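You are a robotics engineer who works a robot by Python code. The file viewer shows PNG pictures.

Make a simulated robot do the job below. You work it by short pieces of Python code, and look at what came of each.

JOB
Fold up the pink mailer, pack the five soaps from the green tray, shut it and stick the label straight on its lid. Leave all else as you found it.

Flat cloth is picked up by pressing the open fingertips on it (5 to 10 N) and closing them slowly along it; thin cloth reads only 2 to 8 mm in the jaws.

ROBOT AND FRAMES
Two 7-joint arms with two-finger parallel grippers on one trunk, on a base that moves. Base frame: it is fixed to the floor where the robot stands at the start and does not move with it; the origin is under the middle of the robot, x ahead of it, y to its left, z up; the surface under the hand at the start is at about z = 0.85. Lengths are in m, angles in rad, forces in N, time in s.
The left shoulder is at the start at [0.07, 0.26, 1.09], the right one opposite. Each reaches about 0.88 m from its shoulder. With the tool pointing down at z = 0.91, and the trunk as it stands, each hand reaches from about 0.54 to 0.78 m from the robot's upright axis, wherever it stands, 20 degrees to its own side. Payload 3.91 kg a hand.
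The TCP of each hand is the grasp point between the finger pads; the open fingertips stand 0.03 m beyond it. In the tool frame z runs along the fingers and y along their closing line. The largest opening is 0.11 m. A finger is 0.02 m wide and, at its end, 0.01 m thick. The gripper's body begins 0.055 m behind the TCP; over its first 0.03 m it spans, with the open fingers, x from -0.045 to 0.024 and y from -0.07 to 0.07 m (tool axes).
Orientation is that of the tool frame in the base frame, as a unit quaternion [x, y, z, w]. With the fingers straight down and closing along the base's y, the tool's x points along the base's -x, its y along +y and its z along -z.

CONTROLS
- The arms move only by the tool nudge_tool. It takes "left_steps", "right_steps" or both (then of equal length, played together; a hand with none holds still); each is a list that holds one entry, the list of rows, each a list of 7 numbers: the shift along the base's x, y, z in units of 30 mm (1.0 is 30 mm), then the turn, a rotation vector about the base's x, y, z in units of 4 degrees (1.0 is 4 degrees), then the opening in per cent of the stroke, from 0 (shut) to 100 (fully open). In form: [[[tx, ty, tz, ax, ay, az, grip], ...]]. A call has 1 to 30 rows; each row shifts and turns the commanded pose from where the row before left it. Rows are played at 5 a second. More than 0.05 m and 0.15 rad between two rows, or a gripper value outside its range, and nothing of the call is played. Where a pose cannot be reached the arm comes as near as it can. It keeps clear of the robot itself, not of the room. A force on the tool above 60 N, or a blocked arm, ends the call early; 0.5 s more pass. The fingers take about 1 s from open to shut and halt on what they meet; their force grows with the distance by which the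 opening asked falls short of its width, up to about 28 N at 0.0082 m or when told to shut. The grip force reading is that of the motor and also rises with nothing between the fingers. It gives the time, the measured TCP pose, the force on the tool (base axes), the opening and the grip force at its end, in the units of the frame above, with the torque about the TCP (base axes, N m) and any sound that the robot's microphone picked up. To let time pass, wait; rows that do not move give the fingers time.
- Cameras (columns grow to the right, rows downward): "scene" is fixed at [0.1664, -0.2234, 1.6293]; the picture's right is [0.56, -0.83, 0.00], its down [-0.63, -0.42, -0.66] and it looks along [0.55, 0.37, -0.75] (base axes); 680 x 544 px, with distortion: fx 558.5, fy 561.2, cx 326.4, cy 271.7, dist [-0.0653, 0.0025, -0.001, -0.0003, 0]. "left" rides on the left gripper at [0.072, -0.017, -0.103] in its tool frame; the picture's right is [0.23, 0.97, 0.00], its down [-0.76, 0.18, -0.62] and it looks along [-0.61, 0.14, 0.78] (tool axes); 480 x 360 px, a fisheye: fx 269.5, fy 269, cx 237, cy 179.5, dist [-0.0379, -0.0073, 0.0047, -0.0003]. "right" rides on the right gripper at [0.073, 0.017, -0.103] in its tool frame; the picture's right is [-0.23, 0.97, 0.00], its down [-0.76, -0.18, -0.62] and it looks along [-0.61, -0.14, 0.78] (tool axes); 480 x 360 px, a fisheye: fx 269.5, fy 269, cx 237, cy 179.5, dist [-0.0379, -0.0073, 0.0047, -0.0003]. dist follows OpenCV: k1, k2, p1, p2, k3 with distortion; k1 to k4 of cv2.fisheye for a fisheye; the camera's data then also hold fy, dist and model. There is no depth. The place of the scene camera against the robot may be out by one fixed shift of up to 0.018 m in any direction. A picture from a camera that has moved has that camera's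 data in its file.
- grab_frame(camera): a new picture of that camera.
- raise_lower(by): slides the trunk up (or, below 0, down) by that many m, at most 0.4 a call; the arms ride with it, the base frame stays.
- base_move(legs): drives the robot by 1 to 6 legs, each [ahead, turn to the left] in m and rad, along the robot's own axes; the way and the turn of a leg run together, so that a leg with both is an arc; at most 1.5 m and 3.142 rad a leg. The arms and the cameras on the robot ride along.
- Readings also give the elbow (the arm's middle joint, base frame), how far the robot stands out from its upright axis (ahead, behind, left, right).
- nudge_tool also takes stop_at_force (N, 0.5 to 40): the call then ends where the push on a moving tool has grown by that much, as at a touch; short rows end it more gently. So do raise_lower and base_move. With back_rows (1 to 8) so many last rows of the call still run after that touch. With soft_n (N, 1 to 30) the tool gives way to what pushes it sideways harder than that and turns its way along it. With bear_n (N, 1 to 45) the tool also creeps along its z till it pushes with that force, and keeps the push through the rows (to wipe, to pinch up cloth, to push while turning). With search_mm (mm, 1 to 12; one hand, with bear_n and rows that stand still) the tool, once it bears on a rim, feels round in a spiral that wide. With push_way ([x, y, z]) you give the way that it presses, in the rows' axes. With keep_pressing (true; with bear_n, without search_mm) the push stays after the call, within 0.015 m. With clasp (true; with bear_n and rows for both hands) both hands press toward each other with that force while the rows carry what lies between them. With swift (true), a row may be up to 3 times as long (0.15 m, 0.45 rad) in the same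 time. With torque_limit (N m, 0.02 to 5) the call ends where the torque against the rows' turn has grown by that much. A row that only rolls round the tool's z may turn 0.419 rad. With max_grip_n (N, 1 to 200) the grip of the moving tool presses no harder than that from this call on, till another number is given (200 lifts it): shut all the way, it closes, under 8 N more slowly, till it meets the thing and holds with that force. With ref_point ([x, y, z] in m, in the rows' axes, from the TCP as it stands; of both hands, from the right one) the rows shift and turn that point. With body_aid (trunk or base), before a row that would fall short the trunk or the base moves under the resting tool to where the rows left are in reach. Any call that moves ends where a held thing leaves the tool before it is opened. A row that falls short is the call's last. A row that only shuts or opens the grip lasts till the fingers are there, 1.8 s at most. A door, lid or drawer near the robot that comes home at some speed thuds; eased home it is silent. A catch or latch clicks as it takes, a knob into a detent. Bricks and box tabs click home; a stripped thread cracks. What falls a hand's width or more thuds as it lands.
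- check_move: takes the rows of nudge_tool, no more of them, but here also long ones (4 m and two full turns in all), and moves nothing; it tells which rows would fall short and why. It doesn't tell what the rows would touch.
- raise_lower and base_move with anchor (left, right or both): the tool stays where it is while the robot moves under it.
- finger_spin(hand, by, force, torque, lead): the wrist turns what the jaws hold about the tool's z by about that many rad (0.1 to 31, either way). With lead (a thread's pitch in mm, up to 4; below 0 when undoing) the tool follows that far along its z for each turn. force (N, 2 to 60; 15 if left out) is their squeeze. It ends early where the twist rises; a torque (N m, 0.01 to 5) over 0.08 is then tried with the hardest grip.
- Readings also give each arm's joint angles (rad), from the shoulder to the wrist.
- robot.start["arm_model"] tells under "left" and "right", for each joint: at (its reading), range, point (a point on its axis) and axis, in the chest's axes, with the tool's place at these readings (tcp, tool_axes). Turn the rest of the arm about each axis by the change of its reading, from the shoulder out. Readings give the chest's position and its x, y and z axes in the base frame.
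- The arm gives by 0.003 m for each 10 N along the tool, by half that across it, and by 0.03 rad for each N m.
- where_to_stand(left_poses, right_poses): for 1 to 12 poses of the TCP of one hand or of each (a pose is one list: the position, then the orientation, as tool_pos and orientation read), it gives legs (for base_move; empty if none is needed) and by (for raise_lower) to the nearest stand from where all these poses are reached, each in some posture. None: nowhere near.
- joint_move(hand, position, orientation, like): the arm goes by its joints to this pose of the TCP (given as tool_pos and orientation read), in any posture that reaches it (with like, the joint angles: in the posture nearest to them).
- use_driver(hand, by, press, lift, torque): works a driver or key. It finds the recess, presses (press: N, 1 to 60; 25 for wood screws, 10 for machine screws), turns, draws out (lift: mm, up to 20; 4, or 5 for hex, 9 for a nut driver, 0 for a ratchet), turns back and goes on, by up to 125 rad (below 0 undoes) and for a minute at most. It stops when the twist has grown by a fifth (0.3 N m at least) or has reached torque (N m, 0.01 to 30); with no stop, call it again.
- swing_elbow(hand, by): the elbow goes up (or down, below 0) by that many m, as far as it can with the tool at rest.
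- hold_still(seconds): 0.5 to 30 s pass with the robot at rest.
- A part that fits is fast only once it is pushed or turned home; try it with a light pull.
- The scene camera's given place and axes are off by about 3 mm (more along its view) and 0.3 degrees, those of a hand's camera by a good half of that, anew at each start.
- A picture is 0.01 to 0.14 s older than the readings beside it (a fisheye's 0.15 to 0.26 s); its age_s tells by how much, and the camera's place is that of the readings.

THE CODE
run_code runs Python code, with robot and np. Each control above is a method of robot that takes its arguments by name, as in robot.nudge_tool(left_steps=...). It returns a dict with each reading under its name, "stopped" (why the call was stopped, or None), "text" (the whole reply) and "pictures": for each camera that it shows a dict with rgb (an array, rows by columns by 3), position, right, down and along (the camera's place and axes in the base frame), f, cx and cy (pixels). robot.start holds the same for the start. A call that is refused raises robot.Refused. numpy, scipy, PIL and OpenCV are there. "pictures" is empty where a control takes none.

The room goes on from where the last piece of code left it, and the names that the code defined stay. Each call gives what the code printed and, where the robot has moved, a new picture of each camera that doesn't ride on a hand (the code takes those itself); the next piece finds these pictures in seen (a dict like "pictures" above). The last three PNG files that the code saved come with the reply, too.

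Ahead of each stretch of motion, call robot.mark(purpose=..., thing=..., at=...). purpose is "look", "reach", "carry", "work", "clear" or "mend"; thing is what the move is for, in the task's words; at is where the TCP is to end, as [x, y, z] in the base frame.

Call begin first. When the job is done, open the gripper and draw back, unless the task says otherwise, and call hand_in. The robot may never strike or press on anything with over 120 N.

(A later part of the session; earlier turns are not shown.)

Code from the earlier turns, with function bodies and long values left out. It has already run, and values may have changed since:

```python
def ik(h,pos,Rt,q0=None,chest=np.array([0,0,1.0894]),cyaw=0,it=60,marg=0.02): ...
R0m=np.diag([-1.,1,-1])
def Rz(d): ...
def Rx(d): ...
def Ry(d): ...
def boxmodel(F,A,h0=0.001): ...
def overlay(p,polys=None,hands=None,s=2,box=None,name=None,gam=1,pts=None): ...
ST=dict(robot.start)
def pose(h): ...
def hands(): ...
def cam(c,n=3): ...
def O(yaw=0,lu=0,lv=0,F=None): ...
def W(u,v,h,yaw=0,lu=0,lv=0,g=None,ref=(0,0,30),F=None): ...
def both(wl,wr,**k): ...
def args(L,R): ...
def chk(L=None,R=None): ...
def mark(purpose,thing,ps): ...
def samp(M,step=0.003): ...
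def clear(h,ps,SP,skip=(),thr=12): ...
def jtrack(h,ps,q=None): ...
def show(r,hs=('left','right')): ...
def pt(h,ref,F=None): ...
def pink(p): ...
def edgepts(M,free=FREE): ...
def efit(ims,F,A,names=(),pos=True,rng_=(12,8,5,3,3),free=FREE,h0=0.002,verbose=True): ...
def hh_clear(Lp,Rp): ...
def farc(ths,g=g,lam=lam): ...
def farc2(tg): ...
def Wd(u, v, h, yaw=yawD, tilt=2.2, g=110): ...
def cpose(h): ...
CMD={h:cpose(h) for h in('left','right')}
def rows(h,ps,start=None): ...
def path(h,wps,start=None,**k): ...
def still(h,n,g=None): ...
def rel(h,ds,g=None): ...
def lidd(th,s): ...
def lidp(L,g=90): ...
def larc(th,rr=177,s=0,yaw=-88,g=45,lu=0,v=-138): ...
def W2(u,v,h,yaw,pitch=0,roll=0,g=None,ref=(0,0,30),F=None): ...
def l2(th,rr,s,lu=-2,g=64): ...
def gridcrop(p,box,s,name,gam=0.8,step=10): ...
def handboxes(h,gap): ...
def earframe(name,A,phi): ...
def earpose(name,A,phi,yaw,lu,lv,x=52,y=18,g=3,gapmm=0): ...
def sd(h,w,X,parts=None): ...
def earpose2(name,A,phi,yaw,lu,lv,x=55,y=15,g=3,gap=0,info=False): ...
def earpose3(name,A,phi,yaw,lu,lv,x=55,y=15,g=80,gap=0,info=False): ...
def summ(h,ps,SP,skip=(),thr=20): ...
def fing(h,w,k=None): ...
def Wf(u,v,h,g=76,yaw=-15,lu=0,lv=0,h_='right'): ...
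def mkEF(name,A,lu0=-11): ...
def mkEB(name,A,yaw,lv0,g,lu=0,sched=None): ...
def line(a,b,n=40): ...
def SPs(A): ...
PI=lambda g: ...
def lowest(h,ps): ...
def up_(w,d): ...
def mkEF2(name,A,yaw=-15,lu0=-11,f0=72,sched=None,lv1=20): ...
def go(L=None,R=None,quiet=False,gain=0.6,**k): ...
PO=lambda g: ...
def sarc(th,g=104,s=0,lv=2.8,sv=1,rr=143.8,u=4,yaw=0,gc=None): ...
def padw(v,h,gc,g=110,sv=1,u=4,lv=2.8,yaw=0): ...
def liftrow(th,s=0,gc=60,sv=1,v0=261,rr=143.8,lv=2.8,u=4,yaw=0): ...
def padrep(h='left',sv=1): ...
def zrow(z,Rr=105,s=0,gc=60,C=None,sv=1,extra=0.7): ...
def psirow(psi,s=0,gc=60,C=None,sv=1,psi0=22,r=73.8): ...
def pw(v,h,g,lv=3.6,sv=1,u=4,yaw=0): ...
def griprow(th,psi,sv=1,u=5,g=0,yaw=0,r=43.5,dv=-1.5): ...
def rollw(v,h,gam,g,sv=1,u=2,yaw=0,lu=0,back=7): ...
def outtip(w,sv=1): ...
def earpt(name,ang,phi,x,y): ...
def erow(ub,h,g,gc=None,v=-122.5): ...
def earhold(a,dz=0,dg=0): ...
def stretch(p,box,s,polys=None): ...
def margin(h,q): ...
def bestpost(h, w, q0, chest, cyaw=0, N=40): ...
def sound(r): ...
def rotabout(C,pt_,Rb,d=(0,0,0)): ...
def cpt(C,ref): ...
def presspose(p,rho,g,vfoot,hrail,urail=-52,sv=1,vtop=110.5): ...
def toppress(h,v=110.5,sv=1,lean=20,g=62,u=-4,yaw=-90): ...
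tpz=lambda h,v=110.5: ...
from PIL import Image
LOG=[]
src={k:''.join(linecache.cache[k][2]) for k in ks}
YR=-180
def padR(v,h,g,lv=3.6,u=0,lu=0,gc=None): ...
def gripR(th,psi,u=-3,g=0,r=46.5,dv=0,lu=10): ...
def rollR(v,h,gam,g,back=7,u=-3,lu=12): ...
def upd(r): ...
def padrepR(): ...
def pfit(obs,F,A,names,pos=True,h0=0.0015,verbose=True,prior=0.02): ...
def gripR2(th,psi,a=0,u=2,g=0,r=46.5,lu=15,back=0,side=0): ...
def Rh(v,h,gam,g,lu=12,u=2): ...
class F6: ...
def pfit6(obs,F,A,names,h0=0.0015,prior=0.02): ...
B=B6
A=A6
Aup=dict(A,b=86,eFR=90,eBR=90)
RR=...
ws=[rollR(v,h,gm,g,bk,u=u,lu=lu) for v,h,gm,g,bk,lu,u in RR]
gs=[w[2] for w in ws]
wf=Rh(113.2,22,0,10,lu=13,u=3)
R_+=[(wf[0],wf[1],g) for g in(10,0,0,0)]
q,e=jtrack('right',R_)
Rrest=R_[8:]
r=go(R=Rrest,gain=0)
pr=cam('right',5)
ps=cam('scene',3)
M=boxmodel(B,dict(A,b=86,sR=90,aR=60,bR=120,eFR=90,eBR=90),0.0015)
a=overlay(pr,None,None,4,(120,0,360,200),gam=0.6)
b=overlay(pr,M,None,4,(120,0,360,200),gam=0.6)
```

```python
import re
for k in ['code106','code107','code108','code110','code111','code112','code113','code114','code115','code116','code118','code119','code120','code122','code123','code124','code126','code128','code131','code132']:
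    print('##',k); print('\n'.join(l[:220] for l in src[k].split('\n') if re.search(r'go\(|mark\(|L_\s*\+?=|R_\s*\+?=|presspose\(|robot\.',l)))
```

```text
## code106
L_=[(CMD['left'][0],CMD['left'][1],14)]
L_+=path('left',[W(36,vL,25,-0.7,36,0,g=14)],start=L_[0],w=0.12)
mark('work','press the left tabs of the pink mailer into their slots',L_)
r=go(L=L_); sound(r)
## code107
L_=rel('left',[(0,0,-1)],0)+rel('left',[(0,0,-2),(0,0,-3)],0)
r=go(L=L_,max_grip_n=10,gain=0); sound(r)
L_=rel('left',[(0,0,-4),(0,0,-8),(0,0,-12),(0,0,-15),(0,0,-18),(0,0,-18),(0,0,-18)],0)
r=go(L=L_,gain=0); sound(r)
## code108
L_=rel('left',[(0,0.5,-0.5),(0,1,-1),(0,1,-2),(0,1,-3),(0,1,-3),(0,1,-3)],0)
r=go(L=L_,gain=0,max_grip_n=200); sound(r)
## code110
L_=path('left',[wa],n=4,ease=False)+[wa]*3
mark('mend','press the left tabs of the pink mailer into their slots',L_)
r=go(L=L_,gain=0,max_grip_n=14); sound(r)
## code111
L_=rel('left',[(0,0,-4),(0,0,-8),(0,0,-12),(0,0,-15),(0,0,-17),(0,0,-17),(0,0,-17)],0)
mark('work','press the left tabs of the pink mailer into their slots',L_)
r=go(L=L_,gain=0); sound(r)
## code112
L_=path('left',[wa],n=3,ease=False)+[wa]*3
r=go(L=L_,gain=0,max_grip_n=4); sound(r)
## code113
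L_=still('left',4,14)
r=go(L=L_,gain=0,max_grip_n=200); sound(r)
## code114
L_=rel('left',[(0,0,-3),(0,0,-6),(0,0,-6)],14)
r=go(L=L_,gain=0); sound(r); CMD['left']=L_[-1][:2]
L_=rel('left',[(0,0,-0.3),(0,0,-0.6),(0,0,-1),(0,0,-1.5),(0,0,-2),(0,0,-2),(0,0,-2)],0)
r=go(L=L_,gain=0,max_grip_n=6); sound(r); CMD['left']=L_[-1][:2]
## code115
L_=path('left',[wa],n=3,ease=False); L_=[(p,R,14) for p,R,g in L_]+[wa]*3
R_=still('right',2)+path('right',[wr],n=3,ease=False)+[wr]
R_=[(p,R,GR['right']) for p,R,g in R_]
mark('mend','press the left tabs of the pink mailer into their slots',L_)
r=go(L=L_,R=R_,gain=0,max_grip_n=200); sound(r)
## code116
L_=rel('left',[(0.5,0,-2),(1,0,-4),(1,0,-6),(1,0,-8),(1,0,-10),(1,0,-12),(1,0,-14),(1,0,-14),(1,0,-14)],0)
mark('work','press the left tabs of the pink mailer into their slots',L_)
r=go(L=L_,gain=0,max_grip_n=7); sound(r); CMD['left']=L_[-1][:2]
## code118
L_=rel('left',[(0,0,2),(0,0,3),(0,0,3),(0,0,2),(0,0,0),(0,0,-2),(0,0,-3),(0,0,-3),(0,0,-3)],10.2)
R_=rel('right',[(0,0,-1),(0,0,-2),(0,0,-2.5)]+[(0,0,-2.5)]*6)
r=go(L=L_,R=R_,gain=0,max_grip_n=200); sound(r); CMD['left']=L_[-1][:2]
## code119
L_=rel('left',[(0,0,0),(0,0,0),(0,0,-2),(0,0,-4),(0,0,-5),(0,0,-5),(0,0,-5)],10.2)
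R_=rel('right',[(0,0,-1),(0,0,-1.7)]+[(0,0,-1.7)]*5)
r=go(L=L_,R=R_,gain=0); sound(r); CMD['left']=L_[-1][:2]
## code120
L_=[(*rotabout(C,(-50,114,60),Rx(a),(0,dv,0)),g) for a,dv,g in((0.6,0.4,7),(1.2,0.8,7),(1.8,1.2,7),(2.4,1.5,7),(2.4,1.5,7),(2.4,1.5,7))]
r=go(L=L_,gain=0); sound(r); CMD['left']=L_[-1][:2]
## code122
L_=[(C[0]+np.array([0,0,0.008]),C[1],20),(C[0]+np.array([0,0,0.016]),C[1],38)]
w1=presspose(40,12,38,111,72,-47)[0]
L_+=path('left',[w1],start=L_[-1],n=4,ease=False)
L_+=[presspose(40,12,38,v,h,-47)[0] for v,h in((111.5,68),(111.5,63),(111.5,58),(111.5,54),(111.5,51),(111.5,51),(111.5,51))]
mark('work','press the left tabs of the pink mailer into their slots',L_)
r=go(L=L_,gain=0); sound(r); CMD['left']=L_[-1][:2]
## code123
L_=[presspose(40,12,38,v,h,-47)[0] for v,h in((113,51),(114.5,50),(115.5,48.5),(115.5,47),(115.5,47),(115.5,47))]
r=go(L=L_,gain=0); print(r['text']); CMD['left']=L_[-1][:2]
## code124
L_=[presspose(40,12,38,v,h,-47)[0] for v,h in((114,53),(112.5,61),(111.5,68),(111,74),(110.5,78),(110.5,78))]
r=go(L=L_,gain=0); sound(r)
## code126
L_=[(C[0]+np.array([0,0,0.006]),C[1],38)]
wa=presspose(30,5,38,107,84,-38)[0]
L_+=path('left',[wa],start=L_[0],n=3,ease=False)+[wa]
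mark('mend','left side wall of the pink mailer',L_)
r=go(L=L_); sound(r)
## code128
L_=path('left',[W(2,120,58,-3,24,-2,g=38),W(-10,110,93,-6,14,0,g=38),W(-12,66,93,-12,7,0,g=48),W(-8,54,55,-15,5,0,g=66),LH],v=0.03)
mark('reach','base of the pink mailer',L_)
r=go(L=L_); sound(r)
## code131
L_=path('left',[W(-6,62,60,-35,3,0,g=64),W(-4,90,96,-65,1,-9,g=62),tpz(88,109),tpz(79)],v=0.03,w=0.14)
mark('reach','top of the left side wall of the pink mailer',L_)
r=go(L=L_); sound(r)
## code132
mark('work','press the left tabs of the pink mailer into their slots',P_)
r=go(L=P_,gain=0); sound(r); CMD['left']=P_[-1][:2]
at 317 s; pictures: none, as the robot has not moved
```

```python
q0=np.array(ST['right_joint angles']); ch=np.array(ST['chest position'])
for lu,u,h in((25,10,22),(33,14,19),(36,16,17),(40,18,22),(45,25,29)):
    w=Rh(113,h,0,12,lu=lu,u=u)
    q,e=jtrack('right',path('right',[w]))
    print(lu,'rail',cpt(w,(-24,0,-55)).round(1),'motor',cpt(w,(-52,0,-70)).round(1),lowest('right',[w]),q,e,bestpost('right',w,q,ch,N=30))
wB=W(-10,-110,73,-90,0,57,g=44,ref=(10,0,30))
Lq=path('left',[W(0,10,40,-90,-3,10,g=44),W(-8,-70,85,-90,0,45,g=44),wB])
print(jtrack('left',Lq),hh_clear(Lq,still('right',len(Lq))),summ('left',Lq,SPs(dict(A,b=87,sR=90,aR=65,bR=115,eFR=90,eBR=90)),thr=20))
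print(ST['right_elbow'],ST['left_elbow'])
```

```text
25 rail [ -47.7 -113.    88.9] motor [ -79.4 -113.    90.7] [17.8] [ 1.49 -0.14 -2.12  1.8  -1.33 -0.55  0.68] 0.0001 (np.float64(0.22396343288485387), array([ 1.54459122, -0.17685088, -2.20602272,  1.81343588, -1.24211657,
       -0.51437785,  0.70868   ]))
33 rail [ -52.4 -113.    77.2] motor [ -84.1 -113.    74.5] [13.6] [ 1.46 -0.23 -2.2   1.79 -1.43 -0.66  0.85] 0.0002 (np.float64(0.1283401742457379), array([ 1.51928667, -0.27308983, -2.28394714,  1.80814678, -1.33613134,
       -0.615022  ,  0.87663141]))
36 rail [ -53.4 -113.    71.7] motor [ -84.8 -113.    67.3] [11.1] [ 1.45 -0.26 -2.24  1.78 -1.47 -0.69  0.91] 0.0001 (np.float64(0.08901657881420266), array([ 1.50509124, -0.31241342, -2.32125909,  1.79639054, -1.37142879,
       -0.64502193,  0.9410621 ]))
40 rail [ -55.  -113.    71.7] motor [ -86.1 -113.    65.2] [15.6] [ 1.48 -0.35 -2.34  1.79 -1.47 -0.68  1.03] 0.0 (np.float64(0.032673473179393564), array([ 1.50119076, -0.36875653, -2.36619761,  1.79680835, -1.43064883,
       -0.66497363,  1.04544646]))
45 rail [ -52.1 -113.    72.1] motor [ -82.5 -113.    62.9] [21.9] [ 1.5  -0.4  -2.41  1.79 -1.47 -0.69  1.11] 0.0056 (-9, None)
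(array([ 1.22,  0.48, -1.77,  1.69, -0.45,  0.28,  0.92]), np.float64(0.0)) (np.float64(0.0), 'fin', 'body') {'base': (5.2, 'tip', 0), 'lid': (2.5, 'body2', 0), 'tuck': (-2.8, 'wrist', 0), 'eFR': (7.4, 'tip', 9), 'eBR': (10.4, 'tip', 9), 'sR': (6.3, 'tip', 9), 'aR': (-0.7, 'tip', 9), 'iR': (-0.7, 'tip', 9)}
[0.444, -0.2183, 1.2659] [0.4482, 0.2851, 1.2695]
at 317 s; pictures: none, as the robot has not moved
```

```python
SND=[]
def avg(cam,n=8):
    rs=[robot.grab_frame(camera=cam) for i in range(n)]
    for x in rs:
        if any(w in x['text'].lower() for w in('click','sound','heard')): print('SOUND in frame:',x['text']); SND.append(x['text'])
    ps=[x['pictures'][cam] for x in rs]
    p=dict(ps[-1]); p['rgb']=np.mean([q['rgb'].astype(float) for q in ps],0).round().astype(np.uint8); return p
A.update(b=87,sR=90,aR=65,bR=115,eFR=90,eBR=90)
CMD['left']=cpose('left'); print(cpt(CMD['left'],(0,0,30)))
def LB(u,v,h,lam,g=0,yaw=-90): return W(u,v,h,yaw,0,lam,g=g,ref=(10,0,30))
for u,lam in((24,57),(27,57),(27,61),(30,61)):
    wl=[W(2,24,14,-90,-5,2,g=38),LB(4,5,42,17,20),LB(14,-50,76,44,0),LB(u-2,-92,85,lam,0),LB(u,-110,84,lam,0)]
    L_=path('left',wl,v=0.028)
    print(u,lam,len(L_),jtrack('left',L_),hh_clear(L_+[LB(u,-111,70,lam)],[(*pose('right'),8.4)]*(len(L_)+1)),summ('left',L_[2:]+[LB(u,-111,70,lam)],SPs(A),thr=15))
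```

```text
[ 2.18848709 28.91166611 -0.40609909]
24 57 11 (array([ 1.26,  0.43, -1.76,  1.58, -0.48,  0.36,  0.93]), np.float64(0.0002)) (np.float64(0.0), 'body', 'body2') {'lid': (-5.7, 'body2', 8), 'tuck': (0.9, 'wrist', 8), 'dL': (3.4, 'wrist', 8), 'aR': (-3.1, 'tip', 9), 'iR': (-3.1, 'tip', 9), 'sR': (3.8, 'tip', 9), 'eBR': (4.0, 'tip', 9)}
27 57 11 (array([ 1.26,  0.42, -1.76,  1.57, -0.48,  0.37,  0.92]), np.float64(0.0002)) (np.float64(0.0), 'body', 'body2') {'lid': (-8.7, 'body2', 8), 'tuck': (-1.9, 'wrist', 8), 'dL': (0.4, 'wrist', 8), 'aR': (-3.1, 'tip', 9), 'iR': (-3.1, 'tip', 9), 'sR': (3.8, 'tip', 9), 'eBR': (4.0, 'tip', 9)}
27 61 12 (array([ 1.22,  0.44, -1.75,  1.54, -0.44,  0.42,  0.9 ]), np.float64(0.0002)) (np.float64(0.0), 'fin', 'body') {'lid': (-8.5, 'body2', 9), 'tuck': (-1.4, 'wrist', 9), 'dL': (0.4, 'wrist', 9), 'aR': (-2.9, 'tip', 10), 'iR': (-2.9, 'tip', 10), 'sR': (4.1, 'tip', 10), 'eBR': (4.0, 'tip', 10)}
30 61 12 (array([ 1.22,  0.43, -1.74,  1.53, -0.44,  0.43,  0.9 ]), np.float64(0.0002)) (np.float64(0.0), 'fin', 'body') {'lid': (-11.3, 'body2', 9), 'tuck': (-4.2, 'wrist', 9), 'dL': (-2.6, 'wrist', 9), 'aR': (-2.9, 'tip', 10), 'iR': (-2.9, 'tip', 10), 'sR': (4.1, 'tip', 10), 'eBR': (4.0, 'tip', 10)}
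at 317 s; pictures: none, as the robot has not moved
```

```python
for luR,hR in((13,24),(18,24),(18,34),(22,30)):
    wR=Rh(112.2,hR,0,8.4,lu=luR,u=1.4)
    for u,lam in((20,57),(20,62),(25,62),(20,66),(-14,62),(-14,68)):
        g=0 if u>0 else 44
        print(luR,hR,u,lam,[hh_clear([LB(u,-111,h,lam,g)],[wR]) for h in(72,80)],summ('left',[LB(u,-111,72,lam,g)],SPs(A),thr=12,skip=('aR','iR','sR','eBR','eFR')))
w=Rh(113,17,0,12,lu=36,u=16); q,e=jtrack('right',path('right',[w]))
for dz in(-0.2,-0.1,0,0.1):
    print(dz,bestpost('right',w,q,ch+[0,0,dz],N=20))
```

```text
13 24 20 57 [(np.float64(0.0), 'fin', 'body'), (np.float64(0.0), 'fin', 'body')] {'lid': (-1.5, 'body2', 0), 'tuck': (5.4, 'wrist', 0), 'dL': (7.4, 'wrist', 0)}
13 24 20 62 [(np.float64(0.0), 'fin', 'body'), (np.float64(0.0), 'fin', 'body')] {'lid': (-1.3, 'body2', 0), 'tuck': (6.0, 'wrist', 0), 'dL': (7.4, 'wrist', 0)}
13 24 25 62 [(np.float64(4.3), 'body', 'body2'), (np.float64(3.2), 'fin', 'body2')] {'lid': (-6.1, 'body2', 0), 'tuck': (1.1, 'wrist', 0), 'dL': (2.4, 'wrist', 0)}
13 24 20 66 [(np.float64(0.0), 'fin', 'body'), (np.float64(0.0), 'fin', 'body')] {'lid': (-1.1, 'body2', 0), 'tuck': (6.7, 'wrist', 0), 'dL': (7.4, 'wrist', 0)}
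13 24 -14 62 [(np.float64(0.0), 'fin', 'body'), (np.float64(0.0), 'tip', 'body')] {}
13 24 -14 68 [(np.float64(0.0), 'fin', 'body'), (np.float64(0.0), 'fin', 'body')] {}
18 24 20 57 [(np.float64(0.0), 'body', 'body2'), (np.float64(0.0), 'body', 'body2')] {'lid': (-1.5, 'body2', 0), 'tuck': (5.4, 'wrist', 0), 'dL': (7.4, 'wrist', 0)}
18 24 20 62 [(np.float64(4.3), 'body', 'body2'), (np.float64(4.3), 'body', 'body2')] {'lid': (-1.3, 'body2', 0), 'tuck': (6.0, 'wrist', 0), 'dL': (7.4, 'wrist', 0)}
18 24 25 62 [(np.float64(4.3), 'body', 'body2'), (np.float64(4.3), 'body', 'body2')] {'lid': (-6.1, 'body2', 0), 'tuck': (1.1, 'wrist', 0), 'dL': (2.4, 'wrist', 0)}
18 24 20 66 [(np.float64(7.0), 'fin', 'body'), (np.float64(7.0), 'fin', 'body')] {'lid': (-1.1, 'body2', 0), 'tuck': (6.7, 'wrist', 0), 'dL': (7.4, 'wrist', 0)}
18 24 -14 62 [(np.float64(0.0), 'fin', 'body'), (np.float64(0.0), 'tip', 'body')] {}
18 24 -14 68 [(np.float64(0.0), 'fin', 'body'), (np.float64(0.0), 'tip', 'body')] {}
18 34 20 57 [(np.float64(0.0), 'body', 'body2'), (np.float64(0.0), 'body', 'body2')] {'lid': (-1.5, 'body2', 0), 'tuck': (5.4, 'wrist', 0), 'dL': (7.4, 'wrist', 0)}
18 34 20 62 [(np.float64(4.3), 'body', 'body'), (np.float64(4.5), 'body', 'body2')] {'lid': (-1.3, 'body2', 0), 'tuck': (6.0, 'wrist', 0), 'dL': (7.4, 'wrist', 0)}
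18 34 25 62 [(np.float64(4.3), 'body', 'body'), (np.float64(4.6), 'body', 'body2')] {'lid': (-6.1, 'body2', 0), 'tuck': (1.1, 'wrist', 0), 'dL': (2.4, 'wrist', 0)}
18 34 20 66 [(np.float64(7.9), 'fin', 'body'), (np.float64(7.0), 'fin', 'body')] {'lid': (-1.1, 'body2', 0), 'tuck': (6.7, 'wrist', 0), 'dL': (7.4, 'wrist', 0)}
18 34 -14 62 [(np.float64(0.0), 'fin', 'body'), (np.float64(0.0), 'fin', 'body')] {}
18 34 -14 68 [(np.float64(0.0), 'fin', 'body'), (np.float64(0.0), 'fin', 'body')] {}
22 30 20 57 [(np.float64(0.0), 'body', 'body2'), (np.float64(0.0), 'body', 'body2')] {'lid': (-1.5, 'body2', 0), 'tuck': (5.4, 'wrist', 0), 'dL': (7.4, 'wrist', 0)}
22 30 20 62 [(np.float64(4.3), 'body', 'body2'), (np.float64(4.3), 'body', 'body2')] {'lid': (-1.3, 'body2', 0), 'tuck': (6.0, 'wrist', 0), 'dL': (7.4, 'wrist', 0)}
22 30 25 62 [(np.float64(4.3), 'body', 'body2'), (np.float64(4.3), 'body', 'body2')] {'lid': (-6.1, 'body2', 0), 'tuck': (1.1, 'wrist', 0), 'dL': (2.4, 'wrist', 0)}
22 30 20 66 [(np.float64(9.1), 'body', 'body2'), (np.float64(9.1), 'body', 'body2')] {'lid': (-1.1, 'body2', 0), 'tuck': (6.7, 'wrist', 0), 'dL': (7.4, 'wrist', 0)}
22 30 -14 62 [(np.float64(0.0), 'fin', 'body'), (np.float64(0.0), 'tip', 'fin')] {}
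22 30 -14 68 [(np.float64(0.0), 'fin', 'body'), (np.float64(0.0), 'tip', 'fin')] {}
-0.2 (np.float64(0.1330838039389386), array([ 2.08618842, -0.2683462 , -2.07466367,  2.15520348, -1.31243929,
       -0.23672136,  1.03634034]))
-0.1 (np.float64(0.07649509471611132), array([ 1.79831049, -0.32493491, -2.21799248,  2.02554896, -1.36852286,
       -0.44896021,  1.05758694]))
0 (np.float64(0.08901657881420266), array([ 1.50509124, -0.31241342, -2.32125909,  1.79639054, -1.37142879,
       -0.64502193,  0.9410621 ]))
0.1 (np.float64(0.1832105665784472), array([ 1.20170595, -0.21821943, -2.28807398,  1.48447053, -1.27199768,
       -0.8661295 ,  0.60594118]))
at 317 s; pictures: none, as the robot has not moved
```

```python
def RA(v,hrail,rho,g,lu=31.5,u=8):
    R=B.R@Rx(-rho)@Ry(-lu)@Rz(YR)@R0m; Rb=B.R.T@R
    foot=Rb@np.array([-10,-g/2,30]); rail=Rb@np.array([-24,-g/2,-55]); tip=Rb@np.array([0,0,30])
    o=np.array([u-tip[0],-v-foot[1],hrail-rail[2]])
    return (B.w(o/1000),R,g)
w=RA(109,70.3,3,12)
for ref in((-10,-6,30),(-24,-6,-55),(-52,-25,-70),(-40,-25,-70),(0,6,-40)): print(ref,cpt(w,ref).round(1))
print(lowest('right',[w]),summ('right',[w],SPs(A),thr=12,skip=('aR','iR','sR','eBR','eFR')),hh_clear(still('left',1),[w]))
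qL=np.array(ST['left_joint angles'])
for dz in(0,0.06,0.1,0.12):
    q=q0.copy(); out=[]
    for z in np.linspace(0,dz,5): q,e=ik('right',*pose('right'),q,chest=ch+[0,0,z],marg=0.0)
    for ww in path('right',[w,RA(109,56,3,12)]): q,e=ik('right',ww[0],ww[1],q,chest=ch+[0,0,dz],marg=0.0)
    ql,e2=ik('left',*pose('left'),qL,chest=ch+[0,0,dz],marg=0.0)
    print(dz,q.round(2),margin('right',q).min().round(2),round(bestpost('right',w,q,ch+[0,0,dz],N=15)[0],2),ql.round(2),round(e2,4))
print(ST['trunk travel left (down, up)'])
```

```text
(-10, -6, 30) [  -0.5 -109.     5.2]
(-24, -6, -55) [ -56.9 -105.6   70.3]
(-52, -25, -70) [-88.6 -86.7  67.5]
(-40, -25, -70) [-78.4 -86.4  73.7]
(0, 6, -40) [ -28.6 -117.6   70.7]
[4.7] {'base': (4.1, 'tip', 0), 'f': (3.2, 'motor', 0)} (np.float64(32.3), 'motor', 'body2')
0 [ 1.42 -0.25 -2.23  1.72 -1.41 -0.63  0.78] 0.06 0.11 [ 1.51  0.14 -2.1   1.49 -1.09  0.09  1.13] 0.0
0.06 [ 1.28 -0.24 -2.28  1.54 -1.3  -0.72  0.63] 0.16 0.17 [ 1.4   0.09 -2.15  1.34 -1.01  0.06  1.05] 0.0001
0.1 [ 1.19 -0.23 -2.31  1.42 -1.2  -0.76  0.5 ] 0.17 0.19 [ 1.32  0.06 -2.19  1.22 -0.96  0.06  0.99] 0.0
0.12 [ 1.15 -0.23 -2.32  1.35 -1.14 -0.77  0.44] 0.17 0.22 [ 1.28  0.04 -2.2   1.15 -0.94  0.07  0.96] 0.0
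[-0.816, 0.124]
at 317 s; pictures: none, as the robot has not moved
```

```python
robot.mark(purpose='reach',thing='top of the right side wall of the pink mailer',at=[float(x) for x in pose('right')[0]])
r=upd(robot.raise_lower(by=0.09,anchor='both')); show(r)
pr=cam('right',4); M=boxmodel(B,A,0.0015)
overlay(pr,M,None,2,None,'h.png',gam=0.6)
```

```text
L tip[ 2.4 29.4  5.9] yaw -89.9 lu -6.7 lv -0.0 gap 41.2 gf 0.3 F[-1.2  1.1 20.3] T[ 0.05 -0.45  0.05] q[ 1.35  0.07 -2.18  1.27 -0.98  0.06  1.02]
R tip[   1.5 -112.3   23.7] yaw -180.0 lu 13.2 lv 0.5 gap 8.3 gf 28.2 F[-1.5  1.7  3.1] T[-0.02 -0.23 -0.21] q[ 1.34 -0.06 -2.15  1.57 -1.09 -0.45  0.32]
  | left_still pressing with: 20
  | stops so far: 1, the hardest at 68 N
t 318.6 chest z 1.3927
at 319 s; pictures: scene, h.png
```

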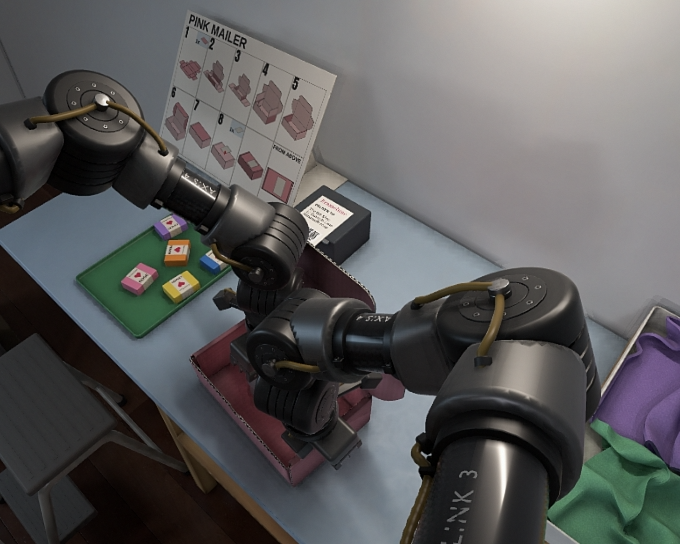

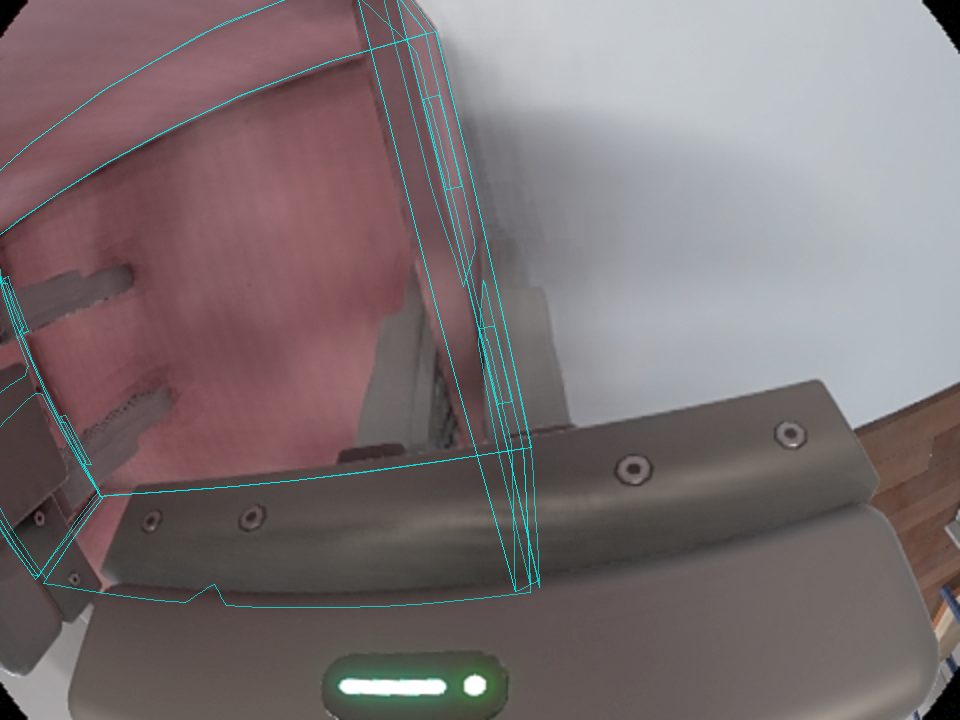

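```python
CMD['right']=cpose('right'); print(cpt(CMD['right'],(0,0,30)))
R_=[(CMD['right'][0],CMD['right'][1],15)]
R_+=path('right',[RA(106.5,81,3,15)],start=R_[0],w=0.1)
print(len(R_),lowest('right',R_),jtrack('right',R_))
assert 'every row' in chk(R=R_)['text']
mark('reach','top of the right side wall of the pink mailer',R_)
r=go(R=R_,gain=0.8)
def railrep():
    g=ST['right_finger_gap']*1000
    print('foot',pt('right',(-10,-g/2,30)).round(1),'rail',pt('right',(-24,-g/2,-55)).round(1),'outer pad at top',pt('right',(0,g/2,-38)).round(1))
railrep()
pr=cam('right',4); overlay(pr,None,None,2,None,'h.png',gam=0.6)
```

```text
[   1.85266325 -112.57600001   22.74043307]
7 [20.3 19.8 18.7 17.4 16.4 15.7 15.4] (array([ 1.28, -0.23, -2.27,  1.55, -1.31, -0.72,  0.63]), np.float64(0.0002))
check 7 rows: every row is in reach
right vs plan [-2.2 -1.4  1. ]
L tip[ 2.5 29.3  5.9] yaw -89.9 lu -6.7 lv -0.0 gap 41.2 gf 0.1 F[-1.2  1.2 20.3] T[ 0.01 -0.42  0.02] q[ 1.35  0.07 -2.18  1.27 -0.98  0.06  1.02]
R tip[   5.4 -114.4   22.7] yaw -178.5 lu 31.3 lv 2.0 gap 16.1 gf 1.7 F[-1.7  2.9  0.4] T[0.14 0.05 0.02] q[ 1.27 -0.22 -2.26  1.56 -1.31 -0.74  0.63]
  | left_still pressing with: 20
  | stops so far: 1, the hardest at 68 N
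t 320.9 chest z 1.3929
foot [  -3.2 -106.6   17.1] rail [ -59.3 -104.    82.5] outer pad at top [ -29.9 -120.1   81.1]
at 321 s; pictures: scene, h.png
```

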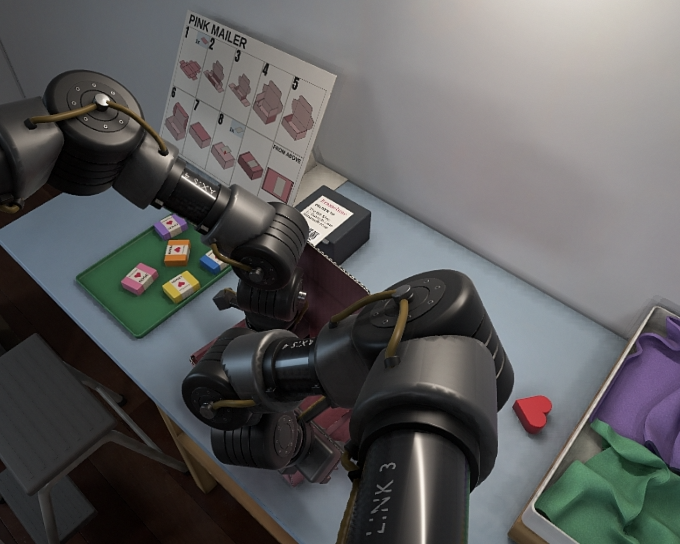

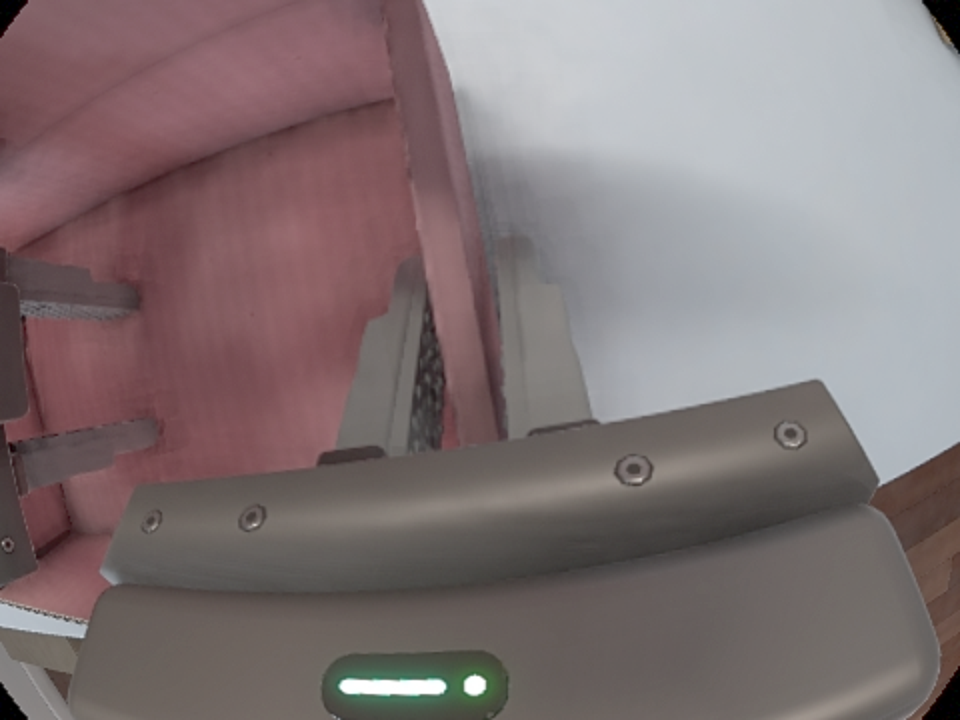

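```python
R_=[RA(v,h,3,12,lu=lu,u=9) for v,h,lu in((108,79,31.5),(110,76,31.5),(110.5,73,32),(110.5,70,32.3),(110.5,67,32.6),(110.5,64,33),(110.5,61,33.2),(110.5,61,33.2),(110.5,61,33.2),(110.5,61,33.2))]
print(jtrack('right',R_))
assert 'every row' in chk(R=R_)['text']
mark('work','press the right tabs of the pink mailer into their slots',R_)
r=go(R=R_,gain=0); railrep()
if not r.get('stopped'): CMD['right']=R_[-1][:2]
pr=cam('right',4); overlay(pr,None,None,2,None,'h.png',gam=0.6)
```

```text
(array([ 1.23, -0.24, -2.3 ,  1.49, -1.29, -0.77,  0.61]), np.float64(0.0001))
check 10 rows: every row is in reach
right vs plan [1.6 0.7 3.5]
L tip[ 2.3 29.3  5.8] yaw -90.1 lu -6.5 lv -0.0 gap 41.8 gf 0.1 F[-0.   2.2 20.3] T[ 0.04 -0.49  0.01] q[ 1.35  0.07 -2.18  1.26 -0.97  0.06  1.02]
R tip[   7.4 -114.4   14.1] yaw -178.4 lu 30.3 lv 1.7 gap 12.3 gf 0.6 F[ 0.8  3.6 30.9] T[ 0.04  1.88 -0.09] q[ 1.23 -0.19 -2.22  1.52 -1.29 -0.76  0.54]
  | left_mean force: [1.01, 1.11, 20.51]
  | left_still pressing with: 20
  | right_mean force: [2.04, 2.7, 31.63]
  | stops so far: 1, the hardest at 68 N
t 323.0 chest z 1.396
foot [  -1.3 -108.6    8.8] rail [ -56.2 -106.4   75.2] outer pad at top [ -26.8 -118.5   73. ]
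at 323 s; pictures: scene, h.png
```

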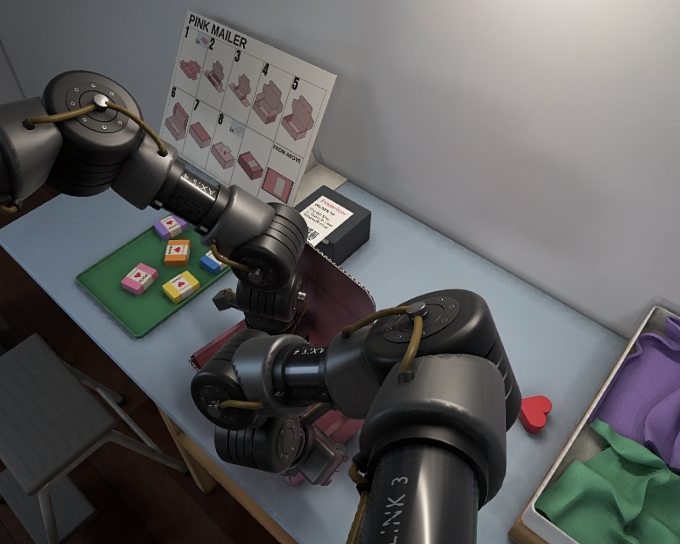

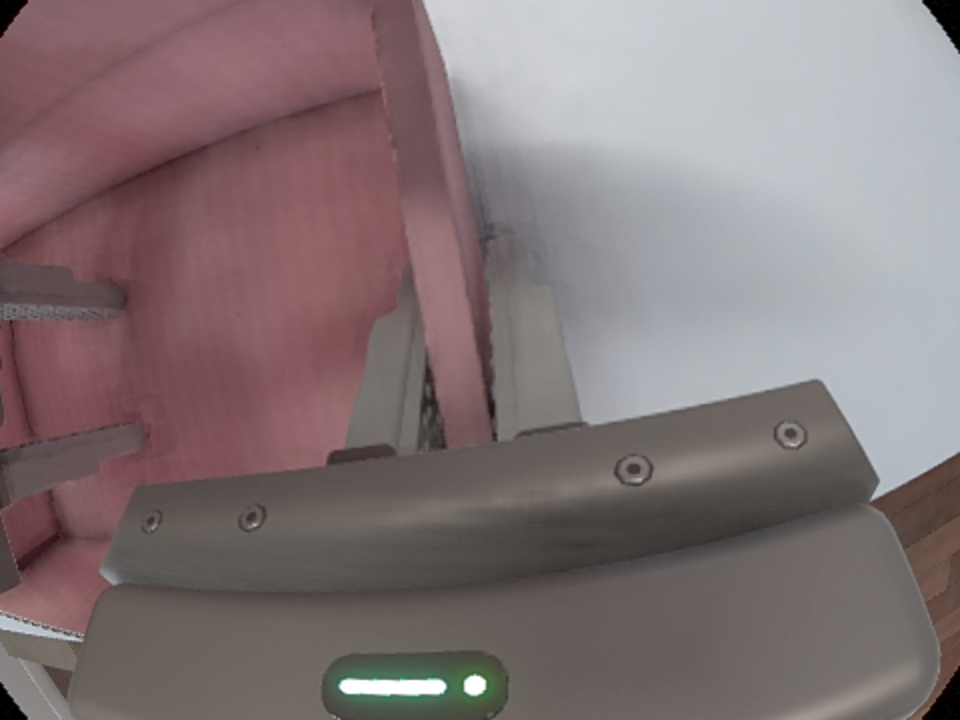

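```python
ps=cam('scene',8); pr=cam('right',8); pl=cam('left',4)
A.update(aR=90,bR=90); M=boxmodel(B,A,0.0015); Ms={k:M[k] for k in('aR','iR','sR','f')}
a=stretch(ps,(260,420,350,500),10); b=overlay(ps,Ms,[hands()[1]],10,(260,420,350,500),gam=0.5)
Image.fromarray(np.hstack([np.array(a),np.array(b)])).save('s.png')
a=overlay(pr,None,None,4,(140,0,320,230),gam=0.7); b=overlay(pr,Ms,None,4,(140,0,320,230),gam=0.7)
Image.fromarray(np.hstack([np.array(a),np.array(b)])).save('h.png')
print(LOG[-1])
```

```text
t: 323.0
left_tool_pos: [0.4882, 0.1032, 0.8856]
left_orientation: [0.785, 0.617, -0.035, -0.045]
left_wrist_force: [0.5, 2.1, 20.3]
left_mean force: [1.01, 1.11, 20.51]
left_still pressing with: 20
left_wrist_torque: [-0.08, -0.48, 0.01]
left_finger_gap: 0.0418
left_gripper_force: 0.1
left_joint angles: [1.346, 0.068, -2.182, 1.264, -0.972, 0.058, 1.016]
left_elbow: [0.4338, 0.2605, 1.2945]
right_tool_pos: [0.4416, -0.0325, 0.89]
right_orientation: [0.96, -0.105, 0.257, 0.049]
right_wrist_force: [1.6, 3.3, 30.9]
right_mean force: [2.04, 2.7, 31.63]
right_wrist_torque: [0.48, 1.82, -0.09]
right_finger_gap: 0.0123
right_gripper_force: 0.6
right_joint angles: [1.234, -0.187, -2.218, 1.525, -1.288, -0.761, 0.541]
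right_elbow: [0.41, -0.1648, 1.257]
right joints allow a turn about the tool's z of: [2.618, -3.665]
trunk travel left (down, up): [-0.906, 0.034]
robot x, y, heading: [-0.0015, -0.0004, 0.001]
stands out: [0.567, 0.284, 0.34, 0.326]
chest position: [-0.0046, 0.0003, 1.396]
chest axes: [[1.0, 0.0, 0.0033], [0.0, 1.0, -0.0004], [-0.0033, 0.0004, 1.0]]
stops so far: 1, the hardest at 68 N
at 323 s; pictures: s.png, h.png
```

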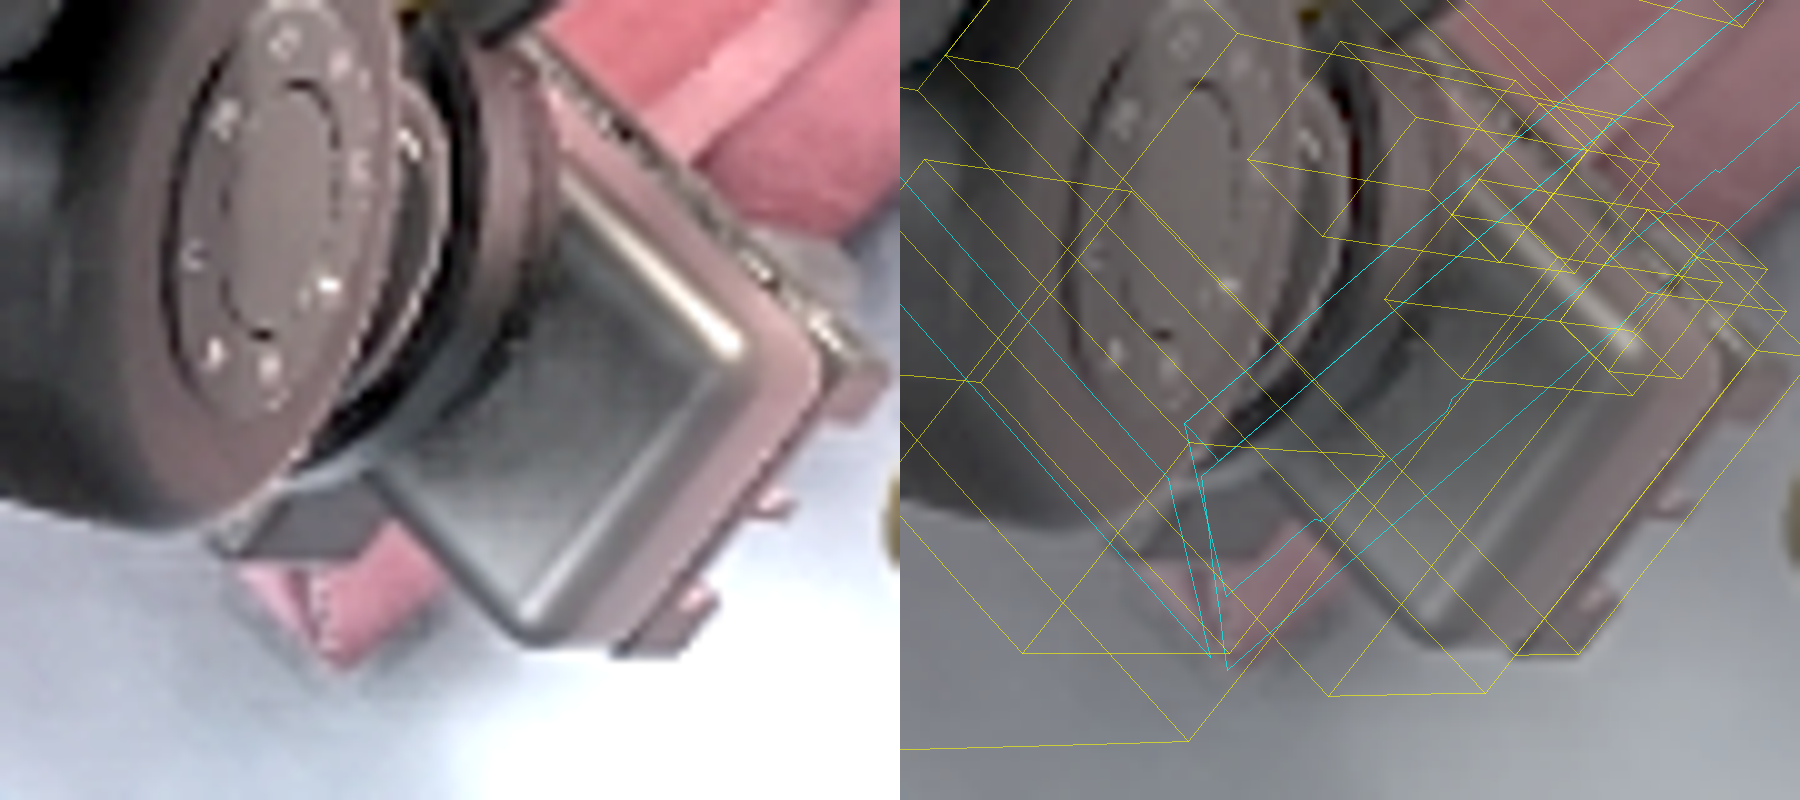

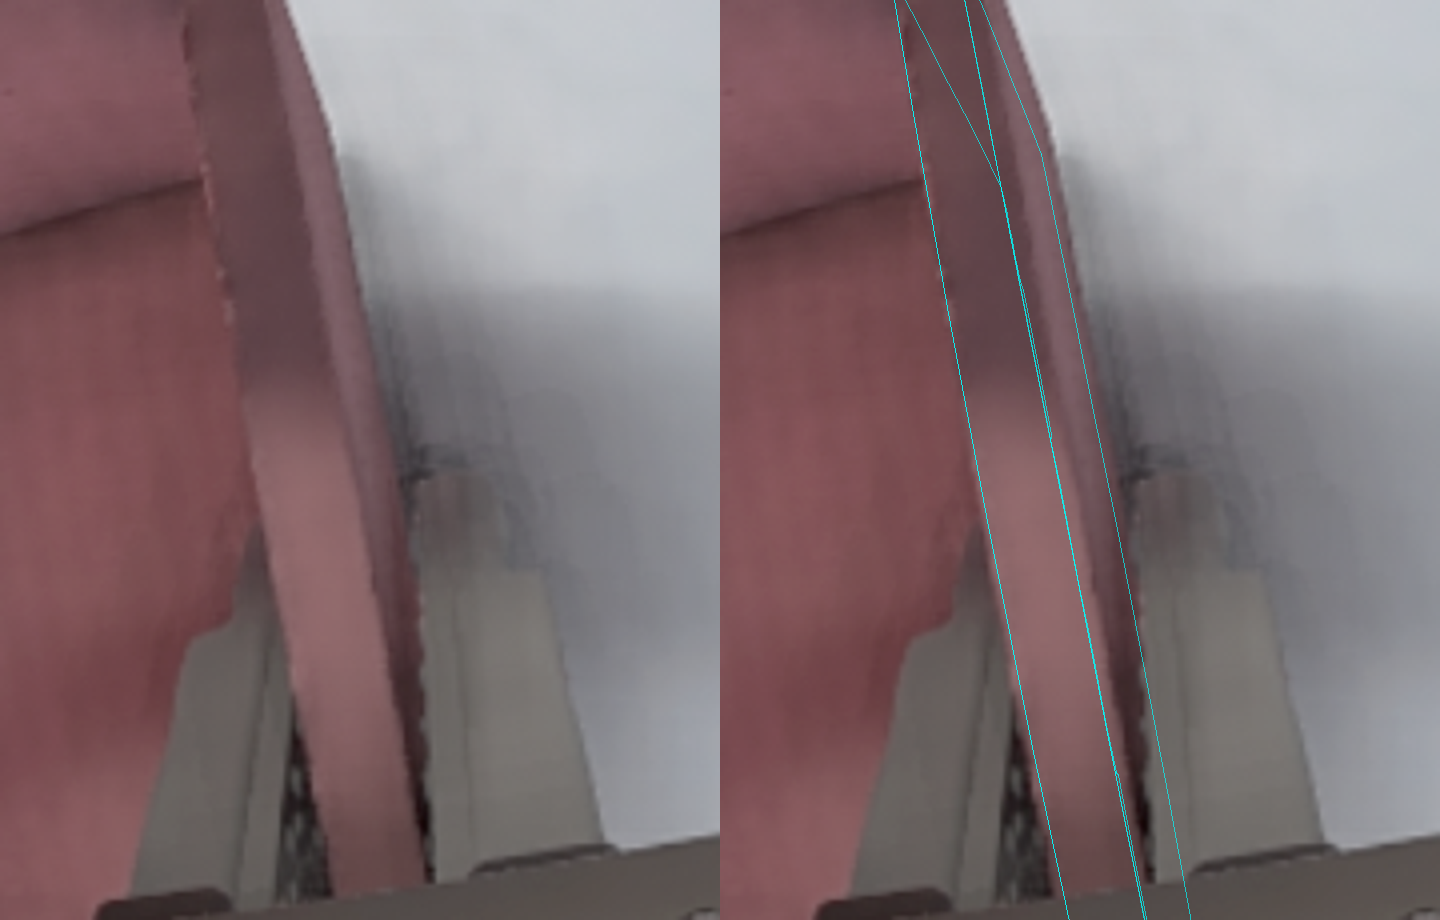

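```python
before=[pt('right',x) for x in((-24,-6,-55),(-38.6,-6,-60.2),(-45,-6,-61.3))]
R_=[RA(v,h,3,12,lu=lu,u=9) for v,h,lu in((112,60,33.2),(113,58.5,33.2),(113,57,33.2),(113,55.5,33.2),(113,55.5,33.2),(113,55.5,33.2),(113,55.5,33.2))]
assert 'every row' in chk(R=R_)['text']
r=go(R=R_,gain=0); railrep()
if not r.get('stopped'): CMD['right']=R_[-1][:2]
print(np.round(before,1),np.round([pt('right',x) for x in((-24,-6,-55),(-38.6,-6,-60.2),(-45,-6,-61.3))],1))
pr2=cam('right',6)
a=overlay(pr,None,None,4,(140,0,320,230),gam=0.7); b=overlay(pr2,None,None,4,(140,0,320,230),gam=0.7)
Image.fromarray(np.hstack([np.array(a),np.array(b)])).save('h.png')
```

```text
check 7 rows: every row is in reach
right vs plan [0.6 1.6 3.6]
L tip[ 2.3 29.3  5.8] yaw -90.1 lu -6.4 lv -0.1 gap 42.0 gf 0.1 F[ 1.8  1.2 21. ] T[ 0.02 -0.56  0.01] q[ 1.34  0.07 -2.18  1.26 -0.97  0.06  1.02]
R tip[   5.8 -115.7   10.8] yaw -178.6 lu 29.3 lv 1.5 gap 12.3 gf 1.1 F[ 2.4  5.  39.8] T[ 0.01  2.55 -0.21] q[ 1.23 -0.18 -2.22  1.52 -1.27 -0.75  0.52]
  | left_mean force: [1.5, 0.73, 20.48]
  | left_still pressing with: 20
  | right_mean force: [3.59, 4.8, 40.6]
  | stops so far: 1, the hardest at 68 N
t 324.5 chest z 1.396
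foot [  -3.  -109.8    5.7] rail [ -56.8 -107.8   73. ] outer pad at top [ -27.4 -120.    70.4]
[[ -56.2 -106.5   75.2]
 [ -71.4 -106.8   72.3]
 [ -77.5 -106.9   70. ]] [[ -56.8 -108.    73. ]
 [ -72.1 -108.2   70.4]
 [ -78.2 -108.3   68.3]]
at 325 s; pictures: scene, h.png
```

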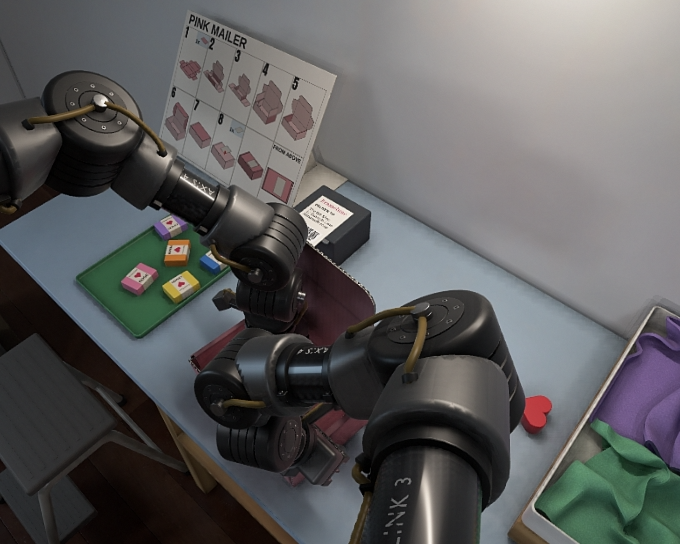

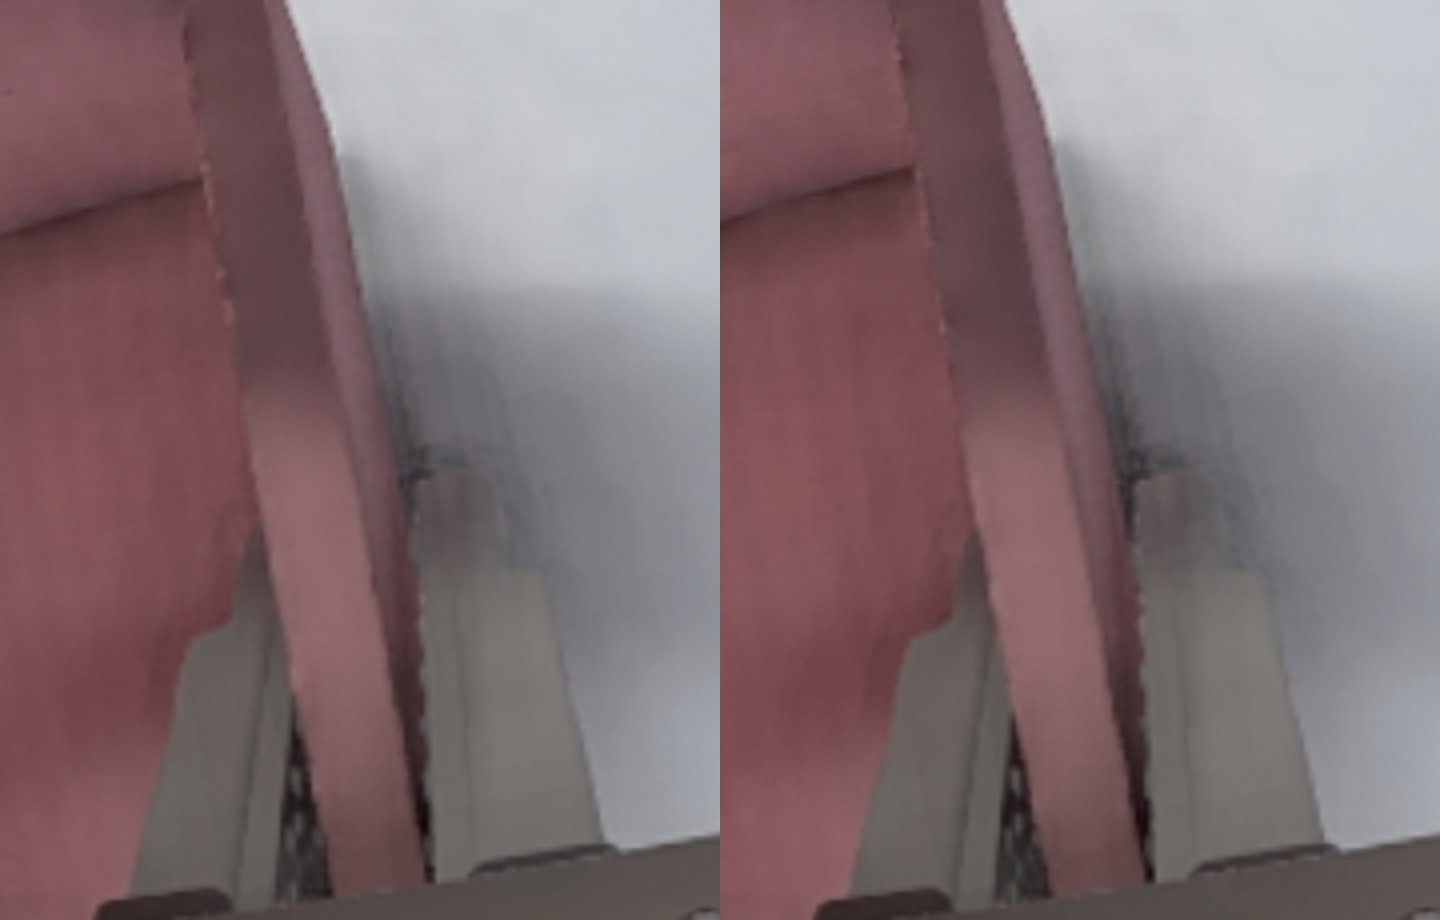

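```python
C=CMD['right']
R_=[(*rotabout(C,(-70,-110,60),Rx(-a),(0,dv,0)),12) for a,dv in((1,-0.4),(2,-0.8),(3,-1.2),(4,-1.6),(4,-1.6),(4,-1.6),(4,-1.6))]
print(cpt(R_[-1],(-10,-6,30)))
assert 'every row' in chk(R=R_)['text']
r=go(R=R_,gain=0); railrep()
if not r.get('stopped'): CMD['right']=R_[-1][:2]
print(np.round([pt('right',x) for x in((-24,-6,-55),(-38.6,-6,-60.2),(-45,-6,-61.3))],1))
pr3=cam('right',6)
a=overlay(pr2,None,None,4,(140,0,320,230),gam=0.7); b=overlay(pr3,None,None,4,(140,0,320,230),gam=0.7)
Image.fromarray(np.hstack([np.array(a),np.array(b)])).save('h.png')
```

```text
[   0.63235687 -119.32721142   -7.49751057]
check 7 rows: every row is in reach
right vs plan [0.3 4.2 3.9]
L tip[ 2.2 29.3  5.8] yaw -90.1 lu -6.4 lv 0.0 gap 41.9 gf 0.1 F[ 1.  -0.2 19.8] T[ 0.   -0.52  0.03] q[ 1.35  0.07 -2.18  1.26 -0.97  0.06  1.02]
R tip[   5.7 -117.2   11. ] yaw -176.6 lu 29.5 lv 3.5 gap 14.6 gf 6.7 F[ 2.7 11.8 36.8] T[0.66 2.44 0.07] q[ 1.23 -0.2  -2.21  1.5  -1.31 -0.73  0.51]
  | left_mean force: [0.61, -0.34, 19.88]
  | left_still pressing with: 20
  | right_mean force: [5.5, 10.39, 36.37]
  | stops so far: 1, the hardest at 68 N
t 326.0 chest z 1.3951
foot [  -3.1 -110.5    5.5] rail [ -57.1 -106.    72.6] outer pad at top [ -27.5 -120.2   70.7]
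[[ -57.  -107.3   72.7]
 [ -72.3 -107.9   70.1]
 [ -78.4 -108.2   67.9]]
at 326 s; pictures: scene, h.png
```

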